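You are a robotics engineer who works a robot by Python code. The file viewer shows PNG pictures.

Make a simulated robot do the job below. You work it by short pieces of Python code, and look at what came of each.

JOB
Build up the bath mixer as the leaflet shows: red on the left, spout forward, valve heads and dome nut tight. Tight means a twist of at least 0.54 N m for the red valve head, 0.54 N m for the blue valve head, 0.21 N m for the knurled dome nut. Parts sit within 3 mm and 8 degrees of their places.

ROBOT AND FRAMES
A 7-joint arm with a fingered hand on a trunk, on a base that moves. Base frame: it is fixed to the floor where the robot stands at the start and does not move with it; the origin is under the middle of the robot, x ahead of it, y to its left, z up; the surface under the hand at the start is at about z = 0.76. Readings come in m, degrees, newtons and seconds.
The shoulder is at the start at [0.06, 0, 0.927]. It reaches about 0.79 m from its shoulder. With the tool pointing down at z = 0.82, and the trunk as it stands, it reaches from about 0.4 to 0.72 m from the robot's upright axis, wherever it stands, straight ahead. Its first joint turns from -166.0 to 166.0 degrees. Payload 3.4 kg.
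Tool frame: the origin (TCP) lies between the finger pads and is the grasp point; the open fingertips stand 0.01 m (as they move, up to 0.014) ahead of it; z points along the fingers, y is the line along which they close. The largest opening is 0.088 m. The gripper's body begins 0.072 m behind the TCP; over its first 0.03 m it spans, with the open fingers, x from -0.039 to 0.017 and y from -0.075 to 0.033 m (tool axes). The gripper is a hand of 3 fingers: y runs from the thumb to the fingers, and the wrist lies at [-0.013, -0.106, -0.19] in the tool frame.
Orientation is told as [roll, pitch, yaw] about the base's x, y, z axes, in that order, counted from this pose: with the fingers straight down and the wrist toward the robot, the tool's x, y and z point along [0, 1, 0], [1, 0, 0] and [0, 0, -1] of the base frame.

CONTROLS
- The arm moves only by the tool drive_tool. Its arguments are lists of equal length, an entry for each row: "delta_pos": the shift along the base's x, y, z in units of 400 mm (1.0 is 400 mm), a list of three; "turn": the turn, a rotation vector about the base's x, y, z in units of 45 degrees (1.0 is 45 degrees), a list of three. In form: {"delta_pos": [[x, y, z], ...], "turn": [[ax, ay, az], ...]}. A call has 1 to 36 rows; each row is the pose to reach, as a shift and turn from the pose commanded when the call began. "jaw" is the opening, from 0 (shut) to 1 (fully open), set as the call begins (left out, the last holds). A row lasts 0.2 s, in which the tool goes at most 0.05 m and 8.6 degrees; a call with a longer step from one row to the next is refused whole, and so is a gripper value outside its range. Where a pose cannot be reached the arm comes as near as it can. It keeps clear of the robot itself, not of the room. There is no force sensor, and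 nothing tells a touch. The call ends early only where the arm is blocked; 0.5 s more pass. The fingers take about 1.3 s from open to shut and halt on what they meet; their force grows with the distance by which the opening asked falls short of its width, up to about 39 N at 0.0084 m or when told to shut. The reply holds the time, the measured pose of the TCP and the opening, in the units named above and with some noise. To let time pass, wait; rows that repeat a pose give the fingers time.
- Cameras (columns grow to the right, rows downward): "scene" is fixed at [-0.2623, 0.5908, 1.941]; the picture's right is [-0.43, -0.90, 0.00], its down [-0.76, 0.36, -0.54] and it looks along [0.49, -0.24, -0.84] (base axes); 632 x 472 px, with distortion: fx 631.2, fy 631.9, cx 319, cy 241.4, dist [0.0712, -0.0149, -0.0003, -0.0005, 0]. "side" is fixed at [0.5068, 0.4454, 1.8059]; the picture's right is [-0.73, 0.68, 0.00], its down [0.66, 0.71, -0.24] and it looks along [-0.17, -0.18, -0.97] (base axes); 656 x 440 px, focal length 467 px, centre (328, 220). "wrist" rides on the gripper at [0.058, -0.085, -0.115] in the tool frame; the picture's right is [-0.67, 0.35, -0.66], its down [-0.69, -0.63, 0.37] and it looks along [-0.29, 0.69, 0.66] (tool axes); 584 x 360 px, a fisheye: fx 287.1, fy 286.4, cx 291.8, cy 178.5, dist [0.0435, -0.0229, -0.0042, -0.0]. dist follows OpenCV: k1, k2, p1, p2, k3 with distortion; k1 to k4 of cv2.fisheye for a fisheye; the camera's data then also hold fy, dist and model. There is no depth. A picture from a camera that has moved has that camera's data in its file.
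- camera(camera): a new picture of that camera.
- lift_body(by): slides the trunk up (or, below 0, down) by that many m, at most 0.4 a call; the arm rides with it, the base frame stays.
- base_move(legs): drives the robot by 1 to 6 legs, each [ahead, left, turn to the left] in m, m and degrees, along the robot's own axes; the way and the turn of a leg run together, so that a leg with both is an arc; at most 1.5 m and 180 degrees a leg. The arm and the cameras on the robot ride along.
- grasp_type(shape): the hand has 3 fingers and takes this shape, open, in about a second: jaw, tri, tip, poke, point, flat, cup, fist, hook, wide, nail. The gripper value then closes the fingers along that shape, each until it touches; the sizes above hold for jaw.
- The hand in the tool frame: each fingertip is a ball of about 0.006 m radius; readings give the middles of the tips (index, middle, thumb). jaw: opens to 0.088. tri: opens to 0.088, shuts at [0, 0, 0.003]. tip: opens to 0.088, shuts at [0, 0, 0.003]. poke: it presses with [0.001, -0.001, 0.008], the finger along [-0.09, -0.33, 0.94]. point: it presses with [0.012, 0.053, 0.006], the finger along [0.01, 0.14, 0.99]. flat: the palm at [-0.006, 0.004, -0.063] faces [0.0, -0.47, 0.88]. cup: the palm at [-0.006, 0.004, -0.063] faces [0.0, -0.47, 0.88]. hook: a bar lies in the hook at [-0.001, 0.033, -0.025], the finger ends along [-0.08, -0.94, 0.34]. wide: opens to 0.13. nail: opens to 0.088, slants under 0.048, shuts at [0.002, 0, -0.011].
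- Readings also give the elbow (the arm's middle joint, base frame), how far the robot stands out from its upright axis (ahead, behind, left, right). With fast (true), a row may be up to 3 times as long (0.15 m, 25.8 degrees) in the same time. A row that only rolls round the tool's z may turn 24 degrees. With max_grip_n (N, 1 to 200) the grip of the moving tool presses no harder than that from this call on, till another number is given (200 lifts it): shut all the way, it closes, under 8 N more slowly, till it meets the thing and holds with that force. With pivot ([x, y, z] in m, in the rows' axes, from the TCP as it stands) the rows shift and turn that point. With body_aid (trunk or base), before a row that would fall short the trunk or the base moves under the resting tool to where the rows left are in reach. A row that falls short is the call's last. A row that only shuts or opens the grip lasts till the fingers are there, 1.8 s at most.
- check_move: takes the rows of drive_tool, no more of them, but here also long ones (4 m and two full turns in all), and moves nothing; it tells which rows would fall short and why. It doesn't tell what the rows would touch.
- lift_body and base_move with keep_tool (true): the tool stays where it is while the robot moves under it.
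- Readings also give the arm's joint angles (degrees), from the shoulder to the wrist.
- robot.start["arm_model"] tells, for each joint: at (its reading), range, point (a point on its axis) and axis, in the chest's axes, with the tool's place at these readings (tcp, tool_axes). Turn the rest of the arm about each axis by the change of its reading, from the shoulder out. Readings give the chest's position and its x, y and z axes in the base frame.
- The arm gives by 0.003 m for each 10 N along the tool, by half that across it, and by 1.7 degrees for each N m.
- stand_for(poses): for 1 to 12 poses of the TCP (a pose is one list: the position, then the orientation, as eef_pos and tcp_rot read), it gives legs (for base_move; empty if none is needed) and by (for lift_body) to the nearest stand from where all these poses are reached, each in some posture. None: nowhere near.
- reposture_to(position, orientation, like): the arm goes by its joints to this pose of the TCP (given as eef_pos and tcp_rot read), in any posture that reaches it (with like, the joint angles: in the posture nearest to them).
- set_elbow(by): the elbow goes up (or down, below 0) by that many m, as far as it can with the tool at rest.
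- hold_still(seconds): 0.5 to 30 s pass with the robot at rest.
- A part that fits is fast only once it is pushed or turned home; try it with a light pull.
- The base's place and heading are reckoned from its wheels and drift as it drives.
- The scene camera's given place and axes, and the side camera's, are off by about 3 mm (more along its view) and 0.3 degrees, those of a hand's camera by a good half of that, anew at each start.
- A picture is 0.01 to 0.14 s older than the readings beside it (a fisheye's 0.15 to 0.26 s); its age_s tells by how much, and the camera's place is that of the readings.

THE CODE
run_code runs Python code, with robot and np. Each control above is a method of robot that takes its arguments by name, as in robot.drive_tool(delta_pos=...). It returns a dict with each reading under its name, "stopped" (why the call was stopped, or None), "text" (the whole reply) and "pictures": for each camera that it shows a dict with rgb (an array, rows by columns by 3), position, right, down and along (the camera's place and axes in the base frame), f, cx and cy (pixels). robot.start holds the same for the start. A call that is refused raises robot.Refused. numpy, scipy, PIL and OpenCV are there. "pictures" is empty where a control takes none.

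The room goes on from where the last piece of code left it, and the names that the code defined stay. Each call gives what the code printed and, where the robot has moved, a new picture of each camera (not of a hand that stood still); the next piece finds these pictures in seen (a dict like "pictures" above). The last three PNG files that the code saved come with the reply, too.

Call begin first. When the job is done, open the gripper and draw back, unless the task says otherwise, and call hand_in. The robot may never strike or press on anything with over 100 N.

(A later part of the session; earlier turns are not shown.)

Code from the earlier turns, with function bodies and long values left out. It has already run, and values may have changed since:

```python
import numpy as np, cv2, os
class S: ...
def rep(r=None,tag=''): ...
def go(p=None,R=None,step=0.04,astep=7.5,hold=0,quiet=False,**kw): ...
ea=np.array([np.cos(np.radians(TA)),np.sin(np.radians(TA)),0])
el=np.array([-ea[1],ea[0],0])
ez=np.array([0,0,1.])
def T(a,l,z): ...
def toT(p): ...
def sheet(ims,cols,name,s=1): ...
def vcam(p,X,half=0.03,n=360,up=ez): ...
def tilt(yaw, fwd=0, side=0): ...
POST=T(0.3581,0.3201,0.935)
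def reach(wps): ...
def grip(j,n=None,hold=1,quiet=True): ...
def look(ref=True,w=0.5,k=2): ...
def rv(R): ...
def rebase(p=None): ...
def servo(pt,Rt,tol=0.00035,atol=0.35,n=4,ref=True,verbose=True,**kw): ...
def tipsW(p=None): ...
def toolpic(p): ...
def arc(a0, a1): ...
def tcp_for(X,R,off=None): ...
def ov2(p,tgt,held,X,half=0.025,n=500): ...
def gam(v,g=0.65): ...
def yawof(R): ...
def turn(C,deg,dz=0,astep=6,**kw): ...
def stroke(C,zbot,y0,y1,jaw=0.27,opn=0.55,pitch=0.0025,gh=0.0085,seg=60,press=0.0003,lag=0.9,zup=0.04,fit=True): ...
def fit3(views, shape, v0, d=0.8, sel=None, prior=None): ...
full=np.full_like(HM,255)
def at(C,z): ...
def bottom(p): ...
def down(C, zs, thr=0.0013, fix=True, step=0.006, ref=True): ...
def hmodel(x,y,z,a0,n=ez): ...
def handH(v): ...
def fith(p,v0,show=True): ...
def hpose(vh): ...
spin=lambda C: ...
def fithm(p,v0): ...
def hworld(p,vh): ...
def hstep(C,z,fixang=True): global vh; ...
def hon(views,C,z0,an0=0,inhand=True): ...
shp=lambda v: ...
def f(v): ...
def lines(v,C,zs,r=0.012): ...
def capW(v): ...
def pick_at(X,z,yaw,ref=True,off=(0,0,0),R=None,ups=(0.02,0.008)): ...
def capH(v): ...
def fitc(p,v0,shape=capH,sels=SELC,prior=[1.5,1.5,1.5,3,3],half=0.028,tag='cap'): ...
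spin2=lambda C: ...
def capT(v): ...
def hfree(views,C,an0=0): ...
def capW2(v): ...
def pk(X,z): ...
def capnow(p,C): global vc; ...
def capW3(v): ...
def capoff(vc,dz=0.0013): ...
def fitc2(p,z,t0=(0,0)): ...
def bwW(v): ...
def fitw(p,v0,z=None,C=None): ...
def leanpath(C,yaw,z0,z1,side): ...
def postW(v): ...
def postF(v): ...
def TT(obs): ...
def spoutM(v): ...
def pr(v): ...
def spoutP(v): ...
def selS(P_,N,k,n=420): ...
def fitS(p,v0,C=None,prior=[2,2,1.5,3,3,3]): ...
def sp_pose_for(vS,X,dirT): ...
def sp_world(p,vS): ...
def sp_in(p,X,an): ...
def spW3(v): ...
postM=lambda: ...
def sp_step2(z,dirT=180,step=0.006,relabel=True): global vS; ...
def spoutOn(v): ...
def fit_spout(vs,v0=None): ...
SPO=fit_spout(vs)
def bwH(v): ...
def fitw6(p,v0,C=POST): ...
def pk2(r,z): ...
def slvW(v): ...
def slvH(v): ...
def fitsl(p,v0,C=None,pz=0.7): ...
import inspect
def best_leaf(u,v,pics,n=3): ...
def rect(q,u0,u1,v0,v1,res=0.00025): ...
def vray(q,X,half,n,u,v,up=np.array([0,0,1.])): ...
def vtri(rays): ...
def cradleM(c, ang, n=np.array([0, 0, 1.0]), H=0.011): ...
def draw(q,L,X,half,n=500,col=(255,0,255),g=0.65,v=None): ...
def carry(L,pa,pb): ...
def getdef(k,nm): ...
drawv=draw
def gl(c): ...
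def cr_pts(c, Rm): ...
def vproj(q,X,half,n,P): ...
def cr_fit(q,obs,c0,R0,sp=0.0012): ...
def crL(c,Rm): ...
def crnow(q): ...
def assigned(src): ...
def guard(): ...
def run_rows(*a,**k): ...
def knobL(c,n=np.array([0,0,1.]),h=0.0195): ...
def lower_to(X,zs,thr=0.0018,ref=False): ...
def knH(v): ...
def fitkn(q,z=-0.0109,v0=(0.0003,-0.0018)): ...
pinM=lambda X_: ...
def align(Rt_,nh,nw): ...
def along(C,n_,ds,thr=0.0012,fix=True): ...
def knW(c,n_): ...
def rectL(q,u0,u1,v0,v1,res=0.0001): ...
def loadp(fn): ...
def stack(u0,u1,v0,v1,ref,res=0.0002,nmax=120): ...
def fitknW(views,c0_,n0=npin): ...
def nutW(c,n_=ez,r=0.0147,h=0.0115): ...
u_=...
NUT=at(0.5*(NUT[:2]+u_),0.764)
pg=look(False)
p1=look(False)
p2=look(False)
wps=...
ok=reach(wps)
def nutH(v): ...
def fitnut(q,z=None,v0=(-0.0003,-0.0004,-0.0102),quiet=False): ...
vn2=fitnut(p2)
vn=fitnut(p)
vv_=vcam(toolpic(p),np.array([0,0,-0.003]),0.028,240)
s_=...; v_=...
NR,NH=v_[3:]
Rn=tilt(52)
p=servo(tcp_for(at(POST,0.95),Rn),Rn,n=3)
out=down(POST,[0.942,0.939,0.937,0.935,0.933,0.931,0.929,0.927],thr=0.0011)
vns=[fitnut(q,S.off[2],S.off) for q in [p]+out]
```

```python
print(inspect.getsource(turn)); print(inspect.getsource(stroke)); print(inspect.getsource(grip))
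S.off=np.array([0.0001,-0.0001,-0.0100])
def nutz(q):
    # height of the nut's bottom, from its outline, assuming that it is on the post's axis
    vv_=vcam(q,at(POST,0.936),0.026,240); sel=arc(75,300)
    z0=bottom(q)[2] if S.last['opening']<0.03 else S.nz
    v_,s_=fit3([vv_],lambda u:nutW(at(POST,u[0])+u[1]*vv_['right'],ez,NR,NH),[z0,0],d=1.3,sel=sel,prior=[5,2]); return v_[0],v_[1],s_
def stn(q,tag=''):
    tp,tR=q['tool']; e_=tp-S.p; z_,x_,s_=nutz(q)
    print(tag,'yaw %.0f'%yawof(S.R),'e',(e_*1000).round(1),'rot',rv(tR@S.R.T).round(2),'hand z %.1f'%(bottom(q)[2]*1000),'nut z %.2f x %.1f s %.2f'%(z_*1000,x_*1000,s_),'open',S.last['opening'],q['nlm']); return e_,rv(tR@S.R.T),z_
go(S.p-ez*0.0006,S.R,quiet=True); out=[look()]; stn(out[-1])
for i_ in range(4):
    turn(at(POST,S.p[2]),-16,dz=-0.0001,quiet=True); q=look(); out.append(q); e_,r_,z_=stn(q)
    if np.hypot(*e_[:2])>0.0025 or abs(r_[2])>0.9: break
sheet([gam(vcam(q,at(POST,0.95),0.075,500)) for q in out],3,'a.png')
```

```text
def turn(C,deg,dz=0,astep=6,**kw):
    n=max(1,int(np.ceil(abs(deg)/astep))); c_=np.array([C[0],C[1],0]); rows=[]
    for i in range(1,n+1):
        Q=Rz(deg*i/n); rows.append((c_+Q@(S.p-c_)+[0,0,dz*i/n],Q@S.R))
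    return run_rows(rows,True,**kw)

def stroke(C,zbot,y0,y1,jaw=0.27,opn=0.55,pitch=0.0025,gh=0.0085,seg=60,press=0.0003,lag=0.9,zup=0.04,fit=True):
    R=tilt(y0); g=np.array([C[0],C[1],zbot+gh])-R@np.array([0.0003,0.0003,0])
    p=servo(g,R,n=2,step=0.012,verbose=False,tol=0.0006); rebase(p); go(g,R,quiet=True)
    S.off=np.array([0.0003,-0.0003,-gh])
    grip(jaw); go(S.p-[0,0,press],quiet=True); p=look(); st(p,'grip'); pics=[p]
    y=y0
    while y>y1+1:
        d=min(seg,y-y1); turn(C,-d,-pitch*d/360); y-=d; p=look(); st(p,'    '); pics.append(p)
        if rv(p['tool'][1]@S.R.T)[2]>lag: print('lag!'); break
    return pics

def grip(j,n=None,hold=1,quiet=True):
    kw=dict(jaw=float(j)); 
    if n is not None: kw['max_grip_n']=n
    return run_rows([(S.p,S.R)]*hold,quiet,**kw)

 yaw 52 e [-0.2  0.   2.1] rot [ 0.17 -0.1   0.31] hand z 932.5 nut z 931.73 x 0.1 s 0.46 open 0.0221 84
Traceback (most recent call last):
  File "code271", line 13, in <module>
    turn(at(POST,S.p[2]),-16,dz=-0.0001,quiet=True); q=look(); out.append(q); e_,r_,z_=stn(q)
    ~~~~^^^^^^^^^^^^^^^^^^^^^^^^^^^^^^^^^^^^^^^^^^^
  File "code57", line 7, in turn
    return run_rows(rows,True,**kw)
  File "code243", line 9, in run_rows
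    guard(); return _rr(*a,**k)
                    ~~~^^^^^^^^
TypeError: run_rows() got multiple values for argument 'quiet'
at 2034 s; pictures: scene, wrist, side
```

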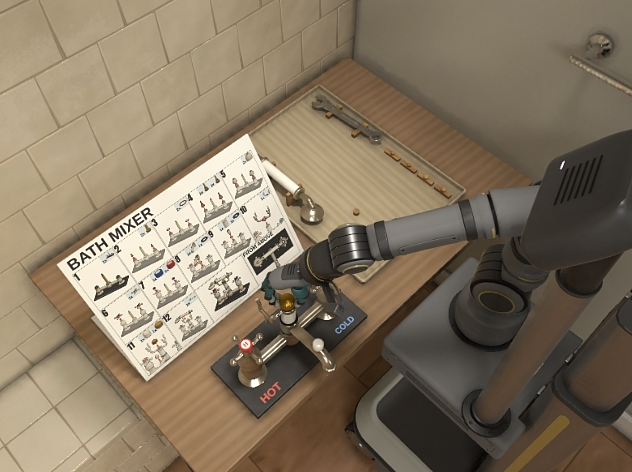

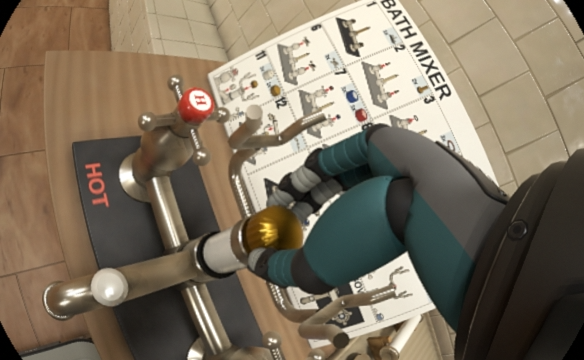

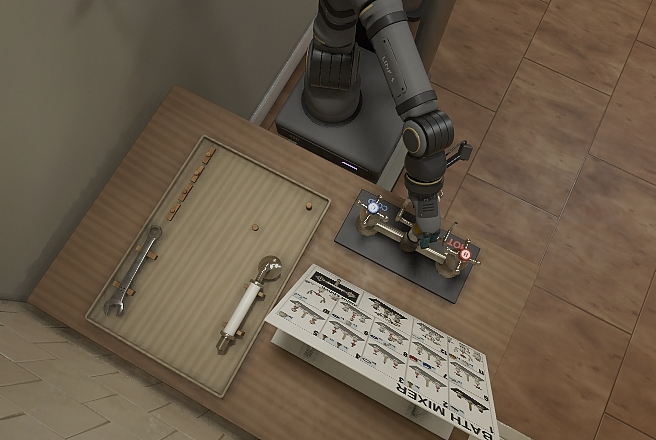

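```python
for i_ in range(4):
    turn(at(POST,S.p[2]),-16,dz=-0.0001); q=look(); out.append(q); e_,r_,z_=stn(q)
    if np.hypot(*e_[:2])>0.0025 or abs(r_[2])>1.25: break
rep()
sheet([gam(vcam(q,at(POST,0.95),0.075,500)) for q in out],3,'a.png')
```

```text
yaw 36 e [-0.5 -0.   2.1] rot [ 0.07 -0.22  0.6 ] hand z 932.4 nut z 931.57 x -0.0 s 0.41 open 0.0226 94
 yaw 20 e [-0.6  0.6  1.3] rot [ 0.19 -0.18  0.3 ] hand z 931.6 nut z 931.16 x 0.4 s 0.43 open 0.0234 101
 yaw 4 e [-0.9  0.6  1.2] rot [-0.11 -0.34  0.25] hand z 931.3 nut z 930.81 x 0.6 s 0.39 open 0.0232 108
 yaw -12 e [-1.   1.1  1.5] rot [ 0.1  -0.41  0.12] hand z 931.5 nut z 930.35 x 0.6 s 0.38 open 0.023 102
 t 2041.1 pos [0.2344, 0.4196, 0.9428] rot [0.2, -0.3, -11.6] open 0.023 err mm [1.4 0.4 2.6] deg [ 0.1 -0.3  0.2] q [-23.4, 15.7, 53.0, 94.7, -47.8, 89.8, 113.5]
at 2041 s; pictures: scene, wrist, side, a.png
```

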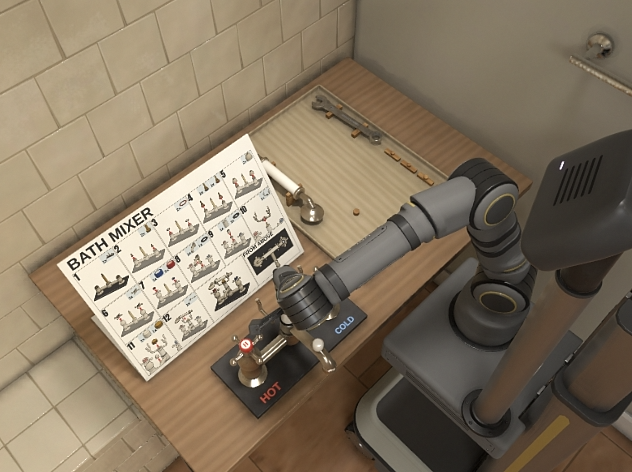

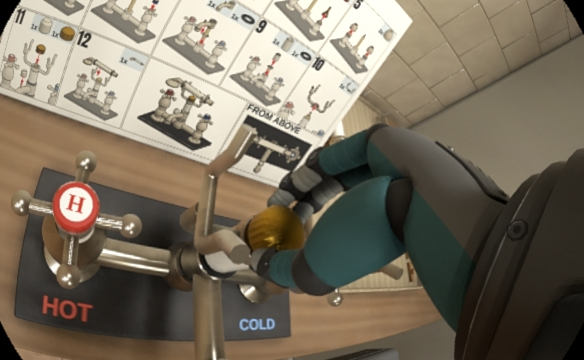

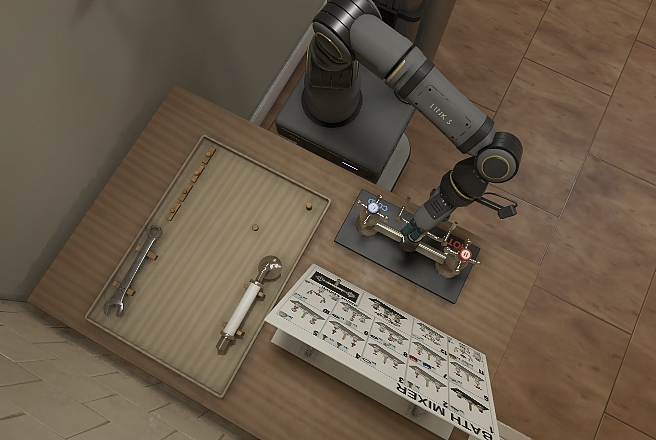

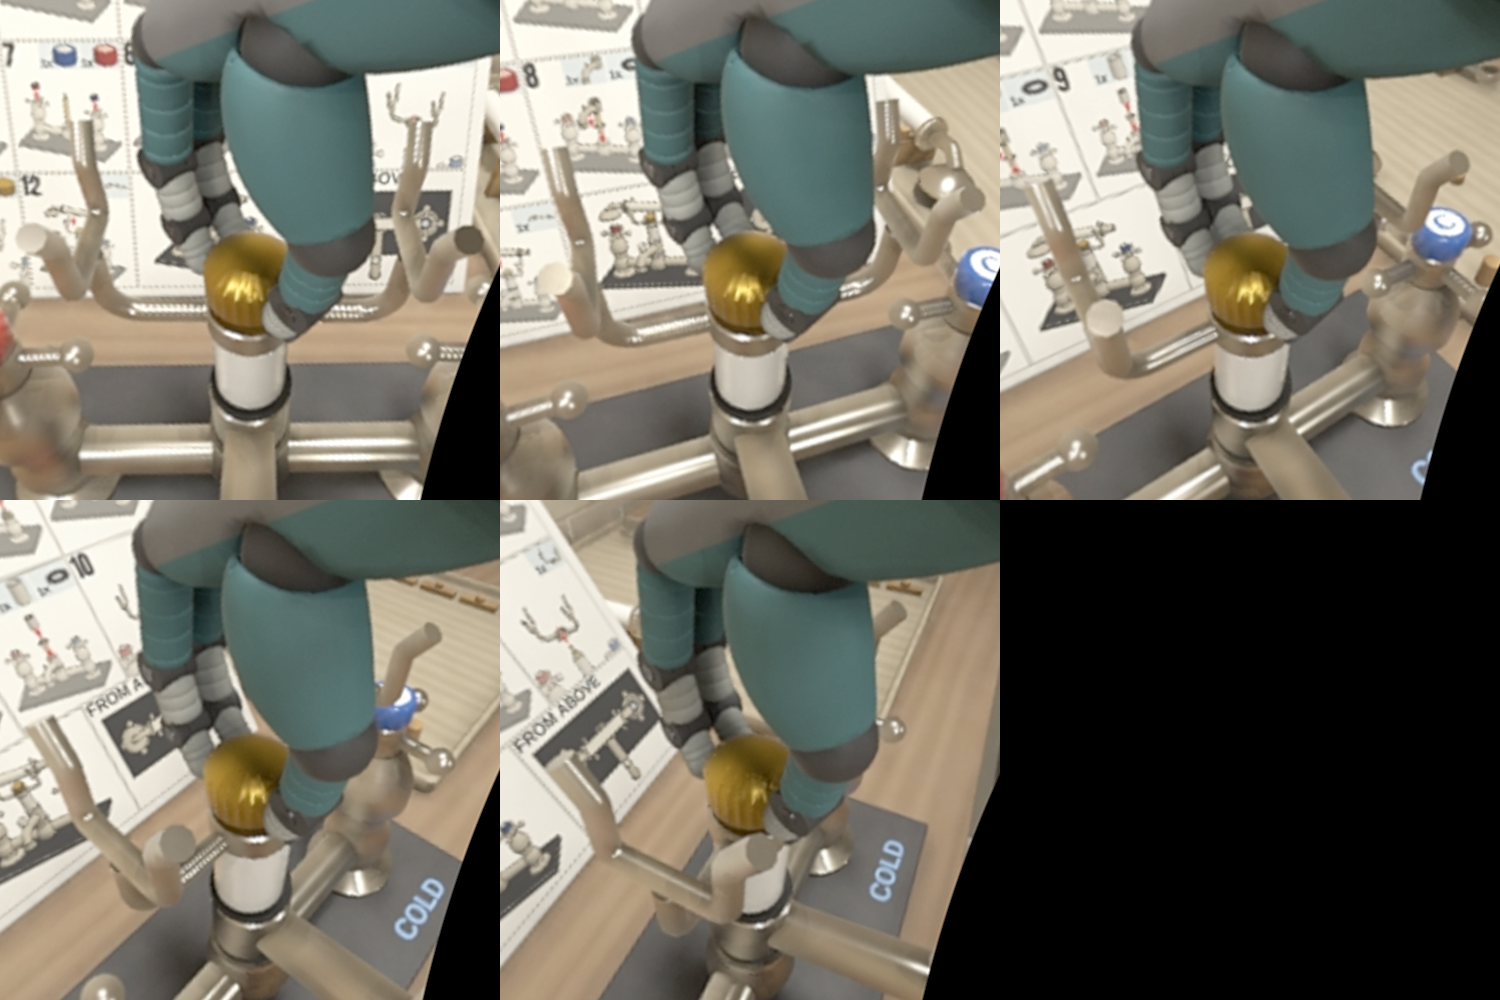

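```python
base_=S.p.copy()
for d_ in (0.0015,0.003,0.0042):
    go(base_+ez*d_,S.R,quiet=True); q=look(); stn(q,'pull %.1f'%(d_*1000))
go(base_+ez*0.0012,S.R,quiet=True); q=look(); stn(q)
```

```text
pull 1.5 yaw -12 e [-1.2  0.9  0.2] rot [ 0.03 -0.37  0.14] hand z 931.8 nut z 930.26 x 0.2 s 0.37 open 0.023 102
pull 3.0 yaw -12 e [-1.2  0.9 -0.9] rot [ 0.01 -0.34  0.15] hand z 932.1 nut z 930.38 x 0.3 s 0.36 open 0.0229 102
pull 4.2 yaw -12 e [-1.2  1.  -1.7] rot [-0.02 -0.32  0.13] hand z 932.5 nut z 930.29 x 0.5 s 0.37 open 0.0219 102
 yaw -12 e [-1.1  1.   0.7] rot [ 0.04 -0.35  0.12] hand z 931.9 nut z 930.36 x 0.3 s 0.36 open 0.0229 102
at 2045 s; pictures: scene, wrist, side
```

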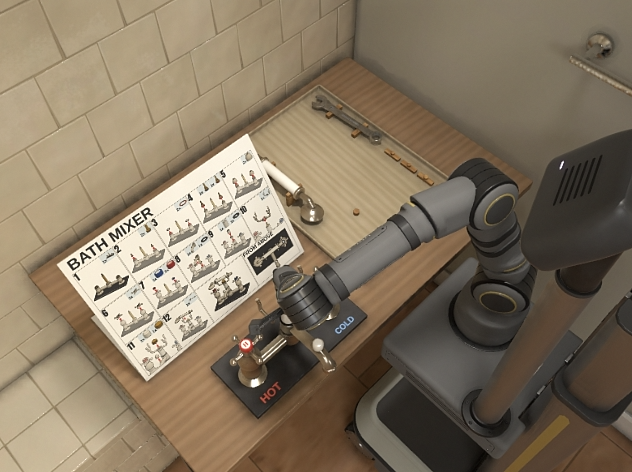

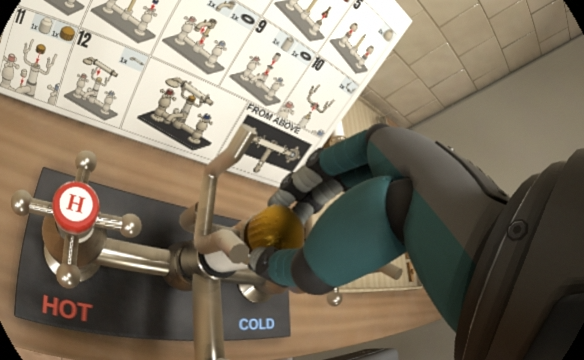

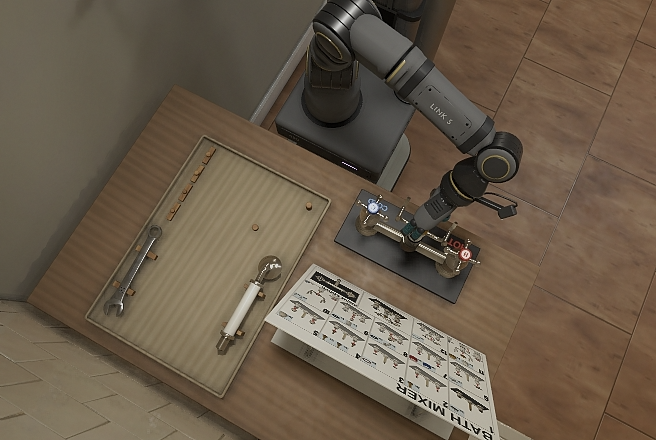

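```python
S.nz=0.9308; NLOG=[]
def nutz2(q,z0):
    vv_=vcam(q,at(POST,0.936),0.026,240)
    v_,s_=fit3([vv_],lambda u:nutW(at(POST,u[0])+u[1]*vv_['right'],ez,NR,NH),[z0,0],d=1.3,sel=arc(60,320),prior=[5,2]); return v_[0],v_[1],s_
def nunwind(y0=57,opn=0.42):
    grip(opn,hold=1)
    turn(at(POST,0),y0-yawof(S.R),astep=8)
    q=look(w=0.5); z_,x_,s_=nutz2(q,S.nz); S.nz=z_
    print('open: nut z %.2f x %.1f s %.2f'%(z_*1000,x_*1000,s_)); NLOG.append(z_); return q
def nstroke(q,y0=57,y1=-17,jaw=0.22,n=16,gh=0.0103,segs=2,lag=0.65,pitch=0.0015):
    R_=tilt(y0); g_=at(POST,S.nz+gh)-R_@np.array([0.0002,0.0002,0])
    rebase(q); go(g_,R_,quiet=True)
    S.off=np.array([0.0002,-0.0002,-gh])
    grip(jaw,n=n,hold=2); q=look(); e_,r0,_=stn(q,'  grip'); pics_=[q]; hit=False
    for i_ in range(segs):
        d_=(y0-y1)/segs; turn(at(POST,0),-d_,dz=-pitch*d_/360,astep=8); q=look(); e_,r_,z_=stn(q,'      '); pics_.append(q)
        if r_[2]-r0[2]>lag or np.hypot(*e_[:2])>0.003: print('lag/offset!'); hit=True; break
    return pics_,hit
shots=[]
for k_ in range(4):
    q=nunwind(); shots.append(q)
    if S.nz<0.9268: break
    pics_,hit=nstroke(q)
    if hit: break
rep()
sheet([ov2(q,nutW(at(POST,z_),ez,NR,NH),[],at(POST,0.94),0.07,500) for q,z_ in zip(shots,NLOG[-len(shots):])]+[gam(vcam(pics_[-1],at(POST,0.94),0.07,500))],3,'a.png')
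```

```text
open: nut z 931.52 x 0.2 s 0.52
  grip yaw 57 e [-0.4 -0.7 -0.9] rot [ 0.1  -0.14  0.01] hand z 930.6 nut z 931.44 x 0.1 s 0.44 open 0.0228 79
       yaw 20 e [-1.  -0.3 -0.2] rot [-0.08 -0.01  0.43] hand z 931.2 nut z 931.20 x 0.2 s 0.42 open 0.0215 99
       yaw -17 e [-1.7  0.7  0.1] rot [ 0.11 -0.15  0.2 ] hand z 931.3 nut z 930.03 x 0.5 s 0.38 open 0.0211 95
open: nut z 931.33 x 0.2 s 0.52
  grip yaw 57 e [-0.2 -0.5 -1. ] rot [0.13 0.3  0.05] hand z 930.4 nut z 930.96 x 0.2 s 0.45 open 0.0238 79
       yaw 20 e [-1.4 -0.3 -0.5] rot [-0.    0.19  0.01] hand z 930.7 nut z 930.89 x 0.4 s 0.44 open 0.0235 100
       yaw -17 e [-2.1  0.6 -1.2] rot [ 0.07 -0.15  0.33] hand z 929.8 nut z 929.66 x 0.3 s 0.38 open 0.0235 94
open: nut z 930.86 x 0.1 s 0.53
  grip yaw 57 e [-0.8  0.6  0.2] rot [-0.09  0.06  0.32] hand z 931.0 nut z 930.75 x 0.1 s 0.44 open 0.0232 80
       yaw 20 e [-0.8  1.   0.1] rot [-0.01  0.13  0.36] hand z 930.8 nut z 930.53 x 0.3 s 0.43 open 0.0229 99
       yaw -17 e [-0.9  1.3 -0.4] rot [ 0.01 -0.28  0.34] hand z 930.1 nut z 929.45 x 0.5 s 0.36 open 0.0236 96
open: nut z 930.61 x 0.2 s 0.53
  grip yaw 57 e [ 0.3 -0.6 -0.7] rot [-0.21  0.47 -0.23] hand z 930.0 nut z 930.88 x 0.2 s 0.45 open 0.0234 79
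       yaw 20 e [-0.8 -0.4 -0.8] rot [0.12 0.02 0.05] hand z 929.7 nut z 930.50 x 0.1 s 0.43 open 0.0226 100
       yaw -17 e [-1.7  0.1 -0.9] rot [ 0.41 -0.09 -0.17] hand z 929.4 nut z 929.25 x 0.7 s 0.37 open 0.0242 95
 t 2090.4 pos [0.2338, 0.4187, 0.9407] rot [0.4, 0.0, -17.0] open 0.0242 err mm [ 0.4 -0.3 -0.1] deg [ 0.4 -0.1 -0.2] q [-16.8, 22.0, 64.0, 92.9, -52.1, 96.4, 121.1]
at 2090 s; pictures: scene, wrist, side, a.png
```

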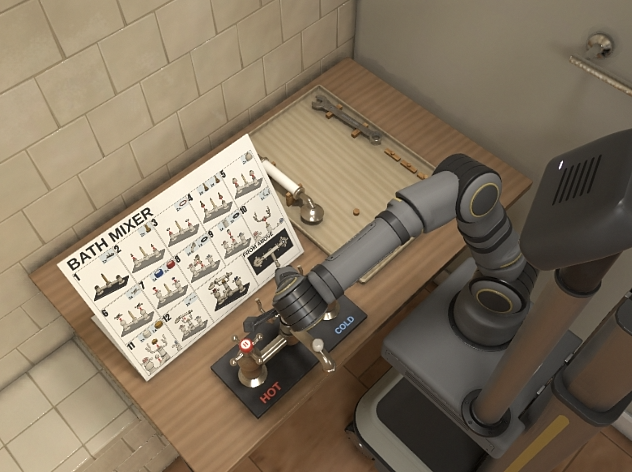

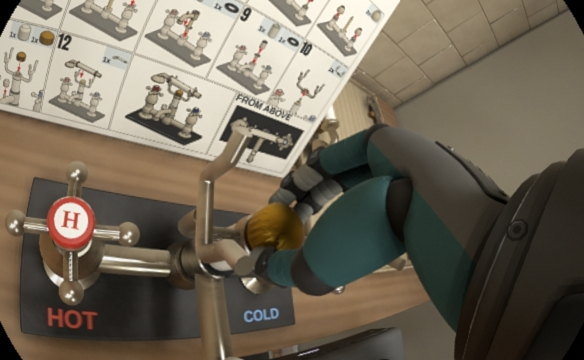

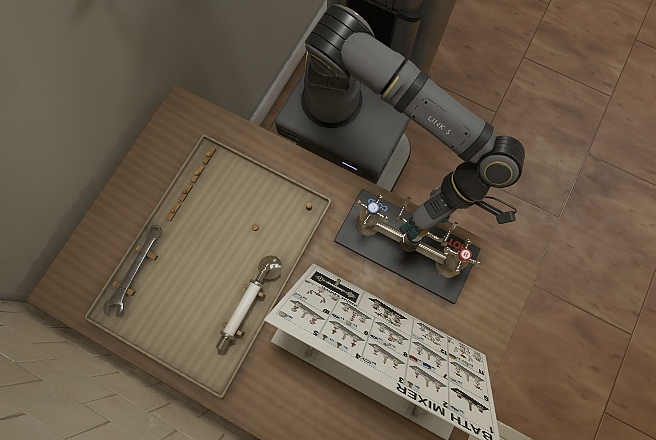

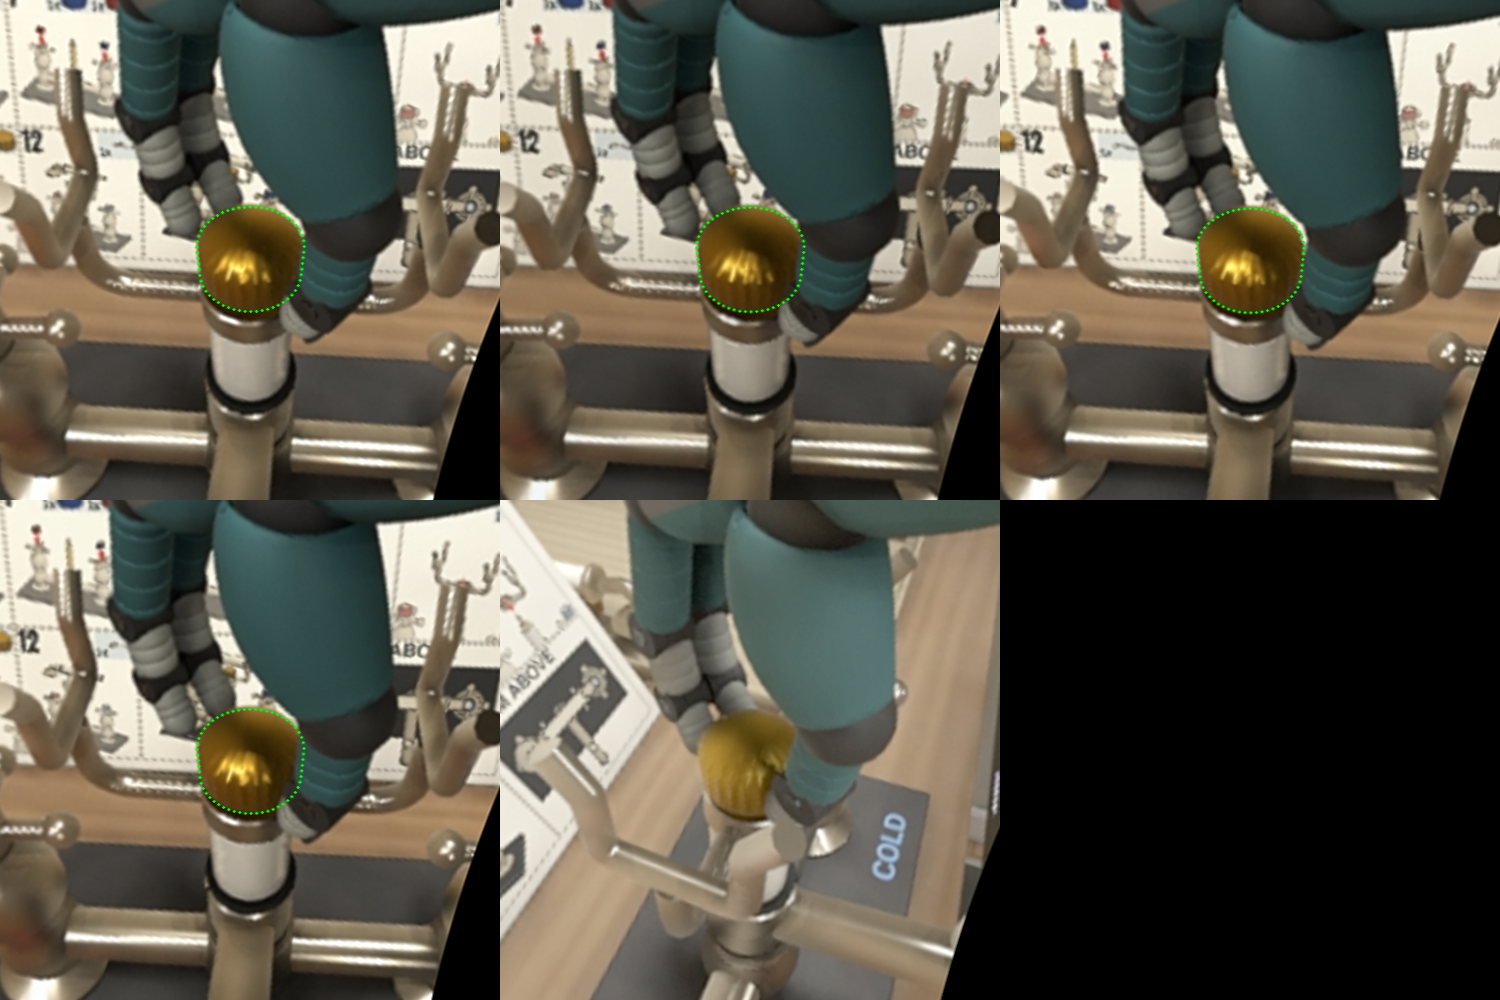

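```python
import io,contextlib
def elbT(): return toT(S.G@np.array(S.last['elbow'])+S.g).round(3)
shots=[]
for k_ in range(10):
    buf=io.StringIO()
    with contextlib.redirect_stdout(buf):
        q=nunwind(); shots.append(q)
        if S.nz>=0.9273: pics_,hit=nstroke(q,segs=1)
    ls=buf.getvalue().splitlines(); print(ls[0],'|',ls[-1],elbT())
    if S.nz<0.9273 or hit: print(buf.getvalue()); break
rep()
sheet([ov2(shots[-1],nutW(at(POST,S.nz),ez,NR,NH),[],at(POST,0.92),0.04,600),gam(vcam(pics_[-1],at(POST,0.94),0.07,600))],2,'a.png')
```

```text
open: nut z 930.53 x 0.1 s 0.53 |        yaw -17 e [-0.6  0.2 -1.1] rot [0.04 0.09 0.46] hand z 929.1 nut z 929.11 x 0.7 s 0.36 open 0.0216 94 [0.218 0.061 1.165]
open: nut z 930.11 x -0.1 s 0.52 |        yaw -17 e [-1.   0.4  0.4] rot [-0.01  0.04 -0.1 ] hand z 930.2 nut z 928.83 x 0.8 s 0.35 open 0.0212 92 [0.22  0.062 1.161]
open: nut z 930.01 x 0.2 s 0.54 |        yaw -17 e [-2.   0.7 -1. ] rot [ 0.03 -0.34  0.07] hand z 928.7 nut z 928.62 x 0.9 s 0.34 open 0.0235 95 [0.223 0.06  1.163]
open: nut z 929.66 x 0.2 s 0.53 |        yaw -17 e [-1.5  0.5 -1.6] rot [ 0.16 -0.33  0.16] hand z 927.8 nut z 928.48 x 0.7 s 0.34 open 0.0228 94 [0.221 0.06  1.165]
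open: nut z 929.26 x 0.2 s 0.52 |        yaw -17 e [-0.8  1.3  0.8] rot [ 0.36 -0.25 -0.23] hand z 929.8 nut z 928.26 x 0.4 s 0.33 open 0.0234 94 [0.22  0.063 1.164]
open: nut z 929.32 x 0.1 s 0.52 |        yaw -17 e [-1.1 -0.1 -0.4] rot [-0.1  -0.24  0.2 ] hand z 928.6 nut z 926.52 x 0.9 s 0.32 open 0.0218 94 [0.223 0.061 1.163]
open: nut z 929.12 x 0.4 s 0.54 |        yaw -17 e [-1.6  0.3 -0.7] rot [ 0.13 -0.16  0.35] hand z 928.2 nut z 927.86 x 0.3 s 0.30 open 0.0229 93 [0.219 0.063 1.162]
open: nut z 928.16 x -0.3 s 0.52 |        yaw -17 e [-1.2  0.6 -0.2] rot [-0.01 -0.03  0.13] hand z 927.7 nut z 926.59 x 0.7 s 0.31 open 0.0227 92 [0.219 0.063 1.163]
open: nut z 928.28 x -0.2 s 0.50 |        yaw -17 e [-1.   1.1 -0.4] rot [ 0.14 -0.07 -0.02] hand z 927.6 nut z 927.29 x 0.5 s 0.31 open 0.0231 90 [0.22  0.059 1.162]
open: nut z 927.81 x 0.3 s 0.51 |        yaw -17 e [-1.6  0.8 -0.8] rot [ 0.23 -0.26  0.12] hand z 926.7 nut z 926.83 x 0.5 s 0.32 open 0.0234 90 [0.219 0.057 1.164]
 t 2190.5 pos [0.2339, 0.4189, 0.9377] rot [0.2, -0.1, -16.6] open 0.0234 err mm [ 0.5 -0.1 -0.3] deg [ 0.2 -0.2  0.2] q [-16.5, 22.9, 64.8, 93.1, -53.1, 96.7, 121.4]
at 2190 s; pictures: scene, wrist, side, a.png
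```

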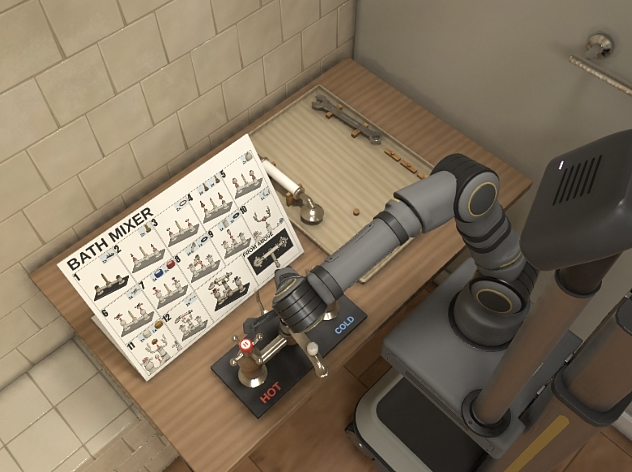

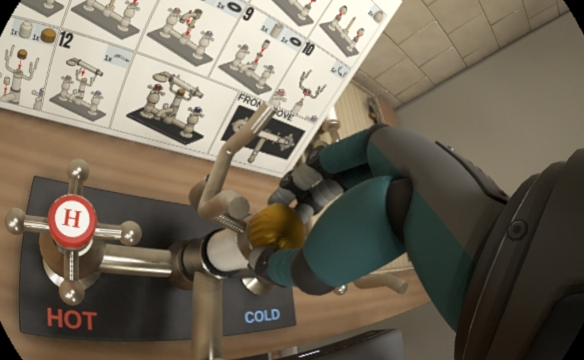

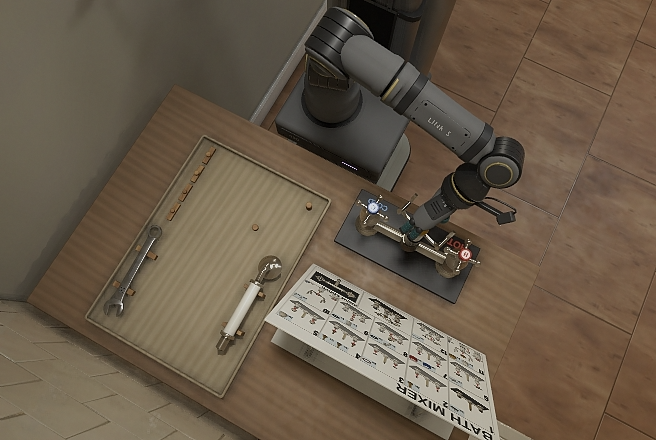

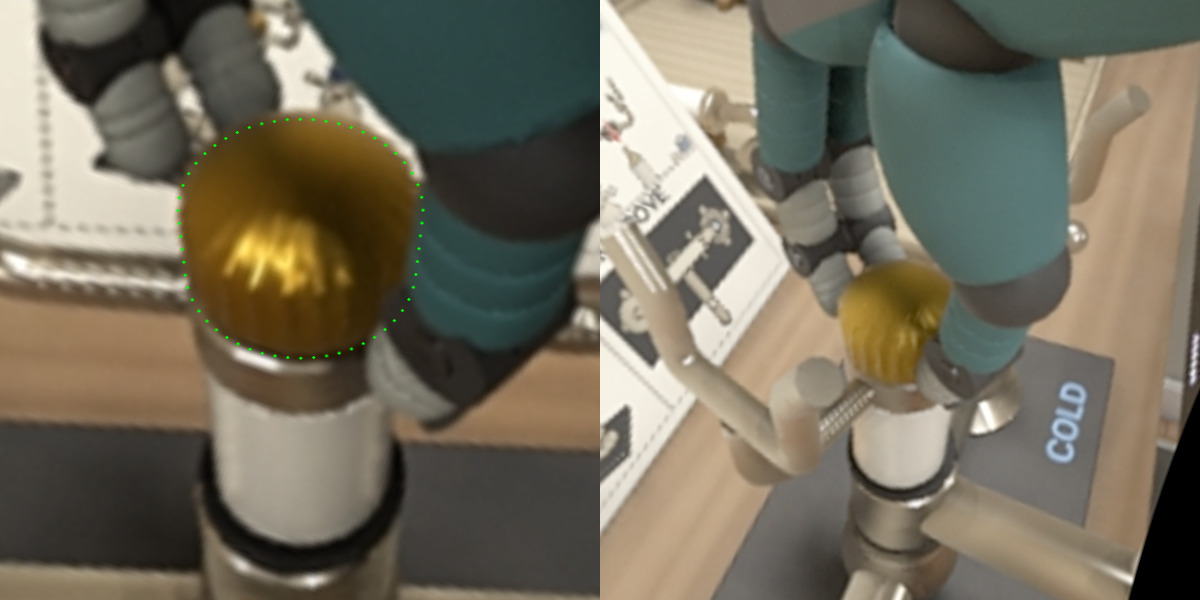

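```python
grip(0.42,hold=1)
go(S.p+ez*0.03,S.R,step=0.015,quiet=True); pa=look()
go(S.p+ez*0.045,S.R,quiet=True); pb=look()
go(T(0.37,0.32,1.015),tilt(25),quiet=True); pc=look()
go(T(0.36,0.32,1.015),tilt(55),quiet=True); pd=look()
go(T(0.33,0.32,1.015),tilt(75),quiet=True); pe=look()
VD=[pa,pb,pc,pd,pe]
for q in VD: q['mask']=full
print(SPO)
sheet([gam(vcam(q,T(0.33,0.32,0.92),0.11,500)) for q in VD],3,'a.png')
```

```text
[ 0.2372  0.4186  0.8375  0.0008 -0.0029 -0.0005]
at 2200 s; pictures: scene, wrist, side, a.png
```

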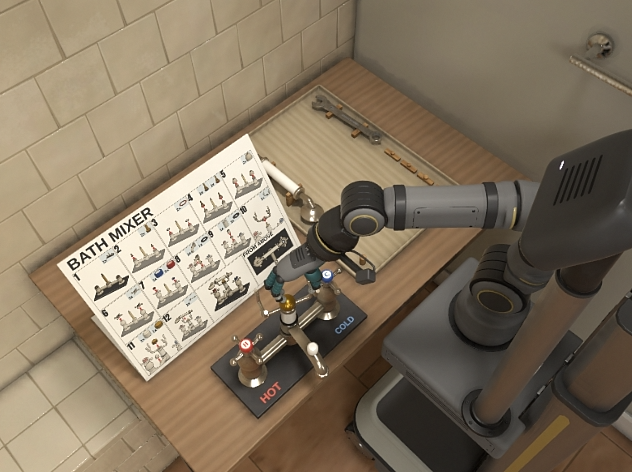

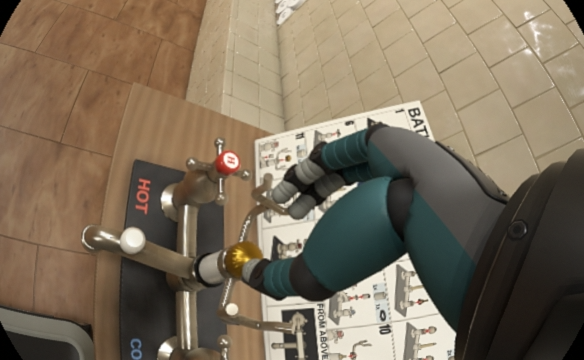

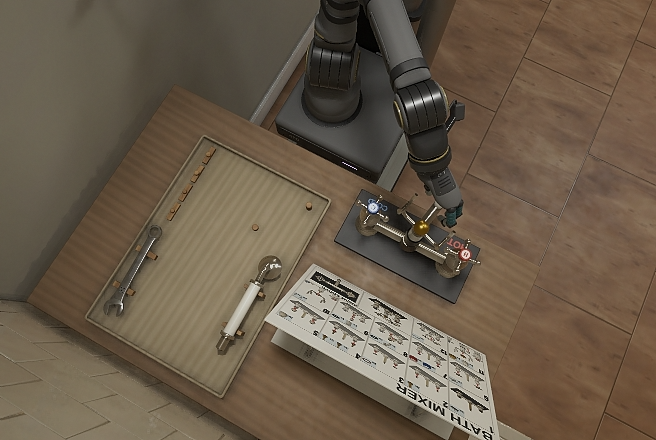

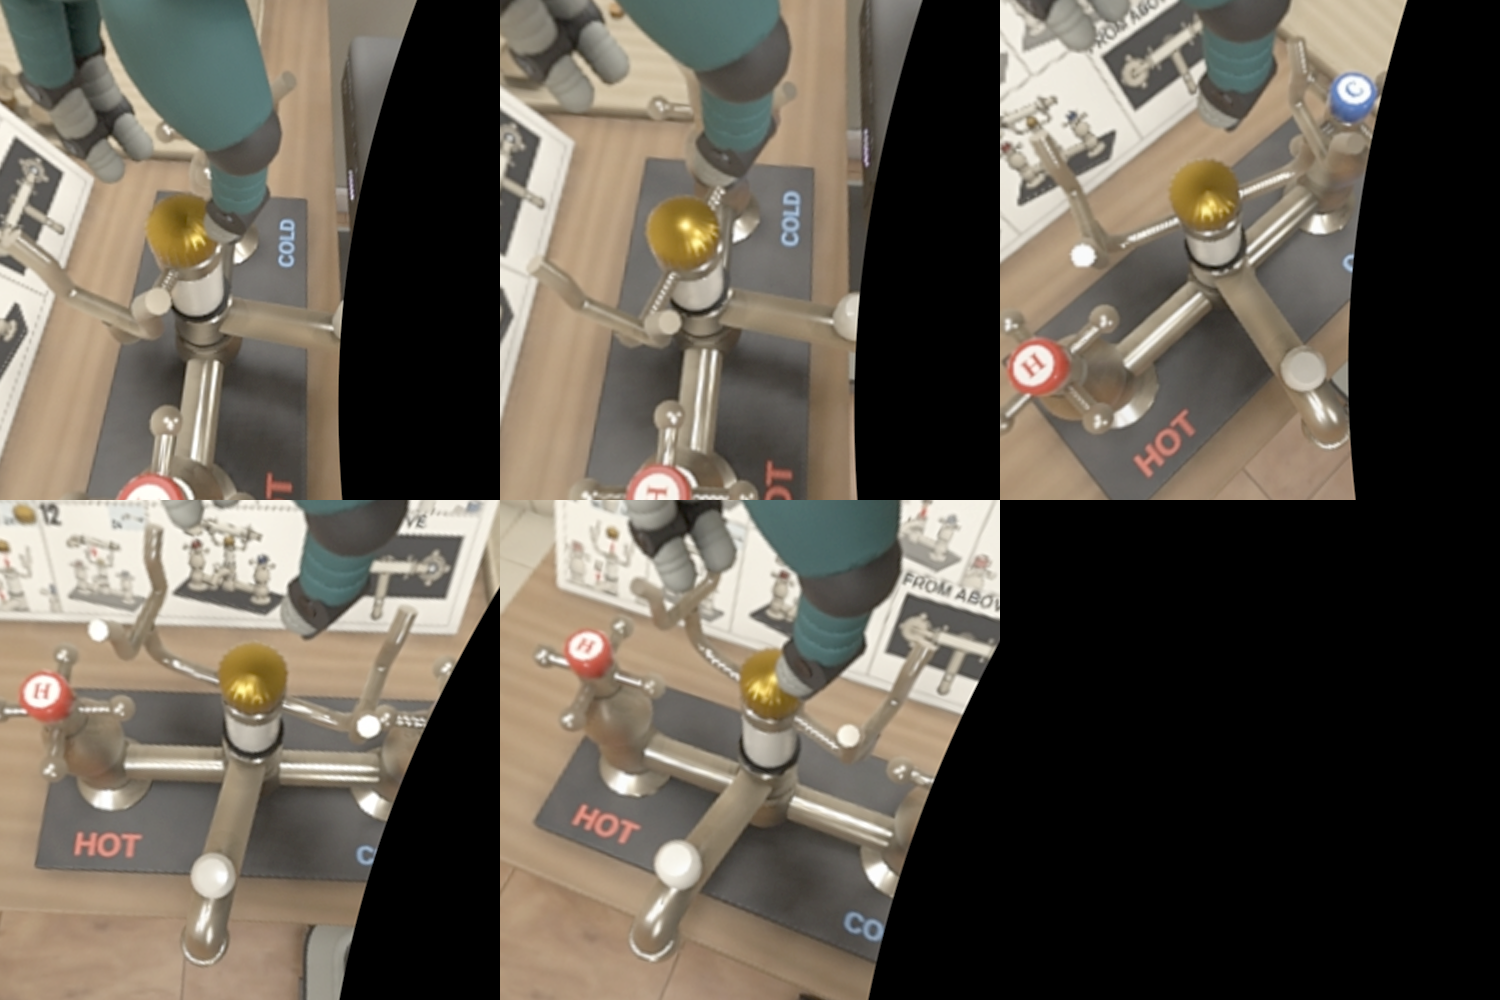

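```python
Xs=T(0.33,0.32,0.92)
ptsC={'hot-far':{2:(33,128),3:(153,30),1:(38,262)},'hot-near':{2:(83,256),3:(98,131),1:(167,321),0:(157,301)},'cold-far':{2:(296,42),3:(406,111),4:(425,145)},'cold-near':{3:(369,226),4:(349,236),1:(290,91)}}
for k_,d_ in ptsC.items():
    X_,r_=vtri([vray(VD[i_],Xs,0.11,500,*uv) for i_,uv in d_.items()]); t_=toT(X_)-toT(at(POST,0)); print(k_,(t_*1000).round(1),'ang %.1f r %.1f'%(np.degrees(np.arctan2(t_[1],t_[0])),np.hypot(*t_[:2])*1000),r_)
vsp=fit_spout([pc,pd,pe],[POST[0],POST[1],0.837,0.0008,-0.002,np.radians(-10)*0.1])
Kc,r_=vtri([vray(VD[i_],Xs,0.11,500,*uv) for i_,uv in {2:(303,370),3:(212,376),4:(178,365)}.items()]); print(toT(Kc),r_)
kb,kn=fitknW([pc,pd,pe],Kc-0.017*ez,ez)
print([nutz2(q,0.9275) for q in VD[1:4]])
sheet([ov2(q,spoutOn(vsp)+knW(kb,kn),[],T(0.31,0.325,0.88),0.08,500) for q in (pc,pd,pe)],3,'a.png')
```

```text
hot-far [ 34.3  37.6 983.3] ang 47.6 r 50.9 [np.float64(2.38), np.float64(1.29), np.float64(1.17)]
hot-near [ -7.7  52.7 979.4] ang 98.3 r 53.2 [np.float64(0.19), np.float64(0.17), np.float64(0.19), np.float64(0.16)]
cold-far [  2.9 -52.3 981.6] ang -86.9 r 52.4 [np.float64(0.22), np.float64(0.23), np.float64(0.09)]
cold-near [-39.5 -38.1 979.4] ang -136.0 r 54.9 [np.float64(0.66), np.float64(0.2), np.float64(0.86)]
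spout base [  0.8   0.4 836.6] rotvec [1.7 1.8] dir err -11.0 0.43
[0.2779 0.3355 0.8875] [np.float64(0.39), np.float64(0.34), np.float64(0.33)]
knob bottom [0.2782 0.3352 0.879 ] top [0.2782 0.3354 0.896 ] lean a,l deg [-0.2  0.7] 0.402
[(np.float64(0.9266953408241272), np.float64(-0.0004369318008422851), np.float64(0.31646517151375375)), (np.float64(0.9273386330574751), np.float64(0.000619080573320389), np.float64(0.3545587737591015)), (np.float64(0.9272387503147125), np.float64(0.000790764045715332), np.float64(0.37118468663454324))]
at 2200 s; pictures: a.png
```

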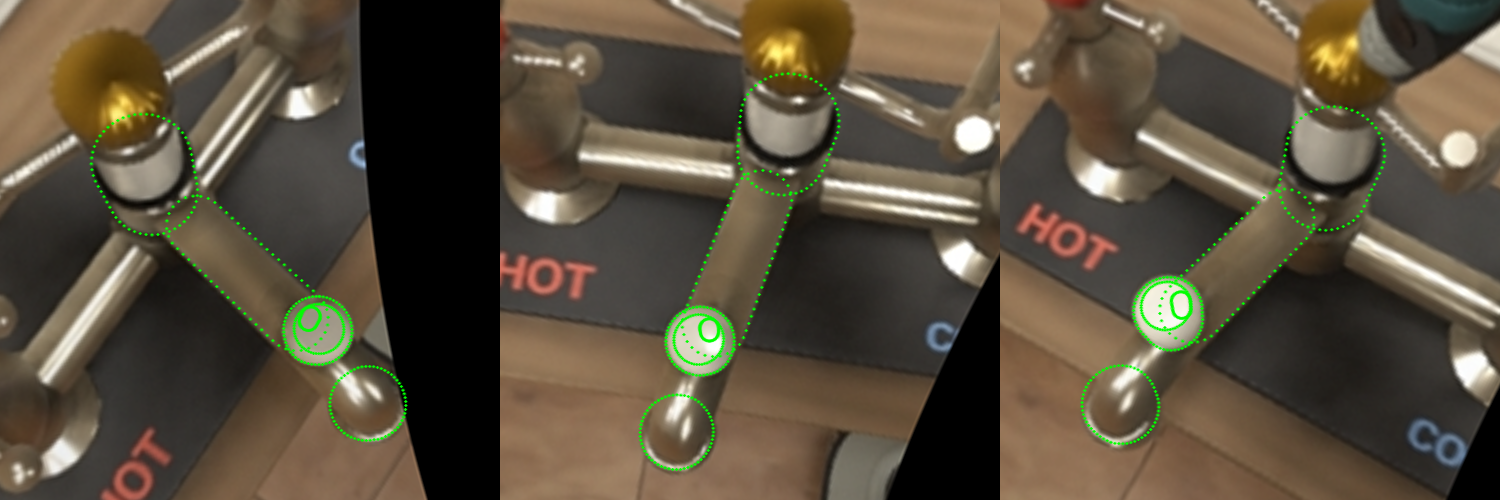

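```python
Ls=crL(at(POST,0.9138),np.c_[el,-ea,ez])
sheet([drawv(q,Ls[4:]+[np.linspace(T(0.34,0.3201,0.866),T(0.28,0.3201,0.873),15)],at(POST,0.925),0.085,500) for q in shots[-4:]+pics_],3,'a.png')
```

```text
at 2200 s; pictures: a.png
```

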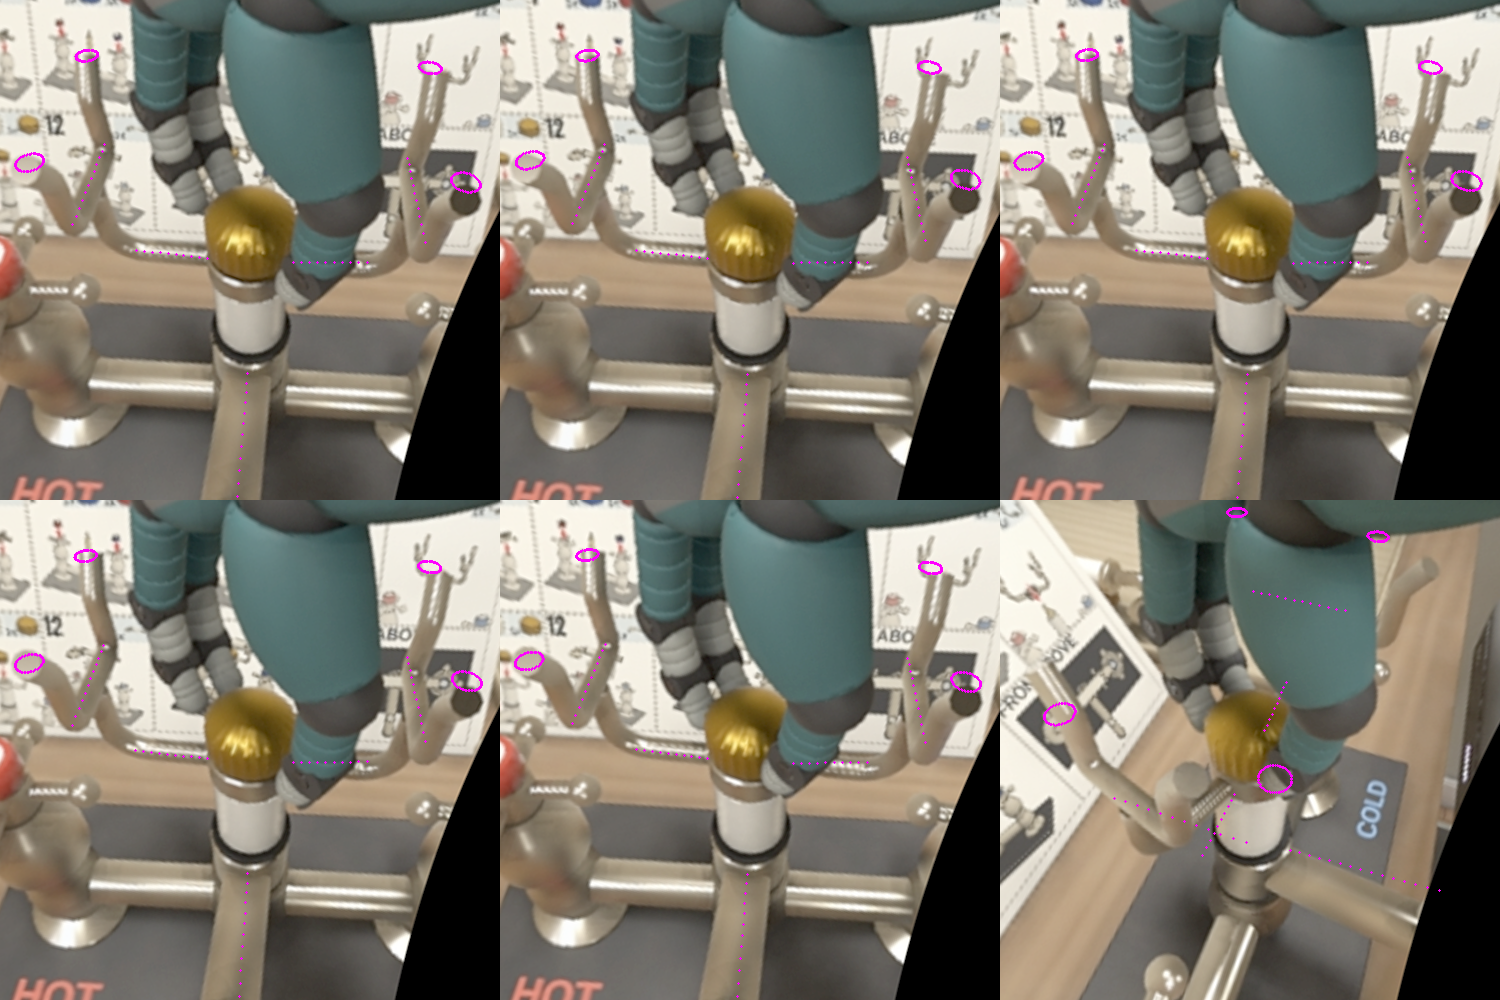

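```python
def cr_world(ang,lean=3.5,z=0.9138):
    u_=np.cos(np.radians(90+ang))*ea+np.sin(np.radians(90+ang))*el
    n_=ez*np.cos(np.radians(lean))-ea*np.sin(np.radians(lean))
    return cradleM(at(POST,z),np.degrees(np.arctan2(u_[1],u_[0])),n_)
def spline(ang): return [np.array([at(POST,0.864+0.14*r_)-r_*(np.cos(np.radians(ang))*ea+np.sin(np.radians(ang))*el) for r_ in np.linspace(0.02,0.07,15)])]
go(at(POST,1.015),tilt(33),quiet=True)
S.nz=0.9274
p=servo(at(POST,0.975),tilt(33),n=2,verbose=False)
go(at(POST,S.nz+0.0125),S.R,step=0.015,quiet=True); q=look()
pics_,hit=nstroke(q,y0=33,y1=-15,gh=0.0122,segs=3)
sheet([drawv(q,cr_world(-19.5)[4:]+spline(-10.8),at(POST,0.925),0.085,600) for q in pics_],2,'a.png')
```

```text
grip yaw 33 e [-0.5  0.2 -0.7] rot [-0.12  0.19  0.1 ] hand z 926.7 nut z 927.52 x 0.3 s 0.43 open 0.0226 88
       yaw 17 e [-0.2  0.2 -0.8] rot [-0.13  0.21 -0.05] hand z 926.5 nut z 927.83 x 0.4 s 0.44 open 0.0225 95
       yaw 1 e [-0.2  0.2 -0.9] rot [-0.12  0.02  0.06] hand z 926.4 nut z 927.54 x 0.4 s 0.39 open 0.0218 105
       yaw -15 e [-0.1  0.8 -1. ] rot [-0.2  -0.15 -0.  ] hand z 926.2 nut z 927.27 x 0.5 s 0.35 open 0.0221 91
at 2213 s; pictures: scene, wrist, side, a.png
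```

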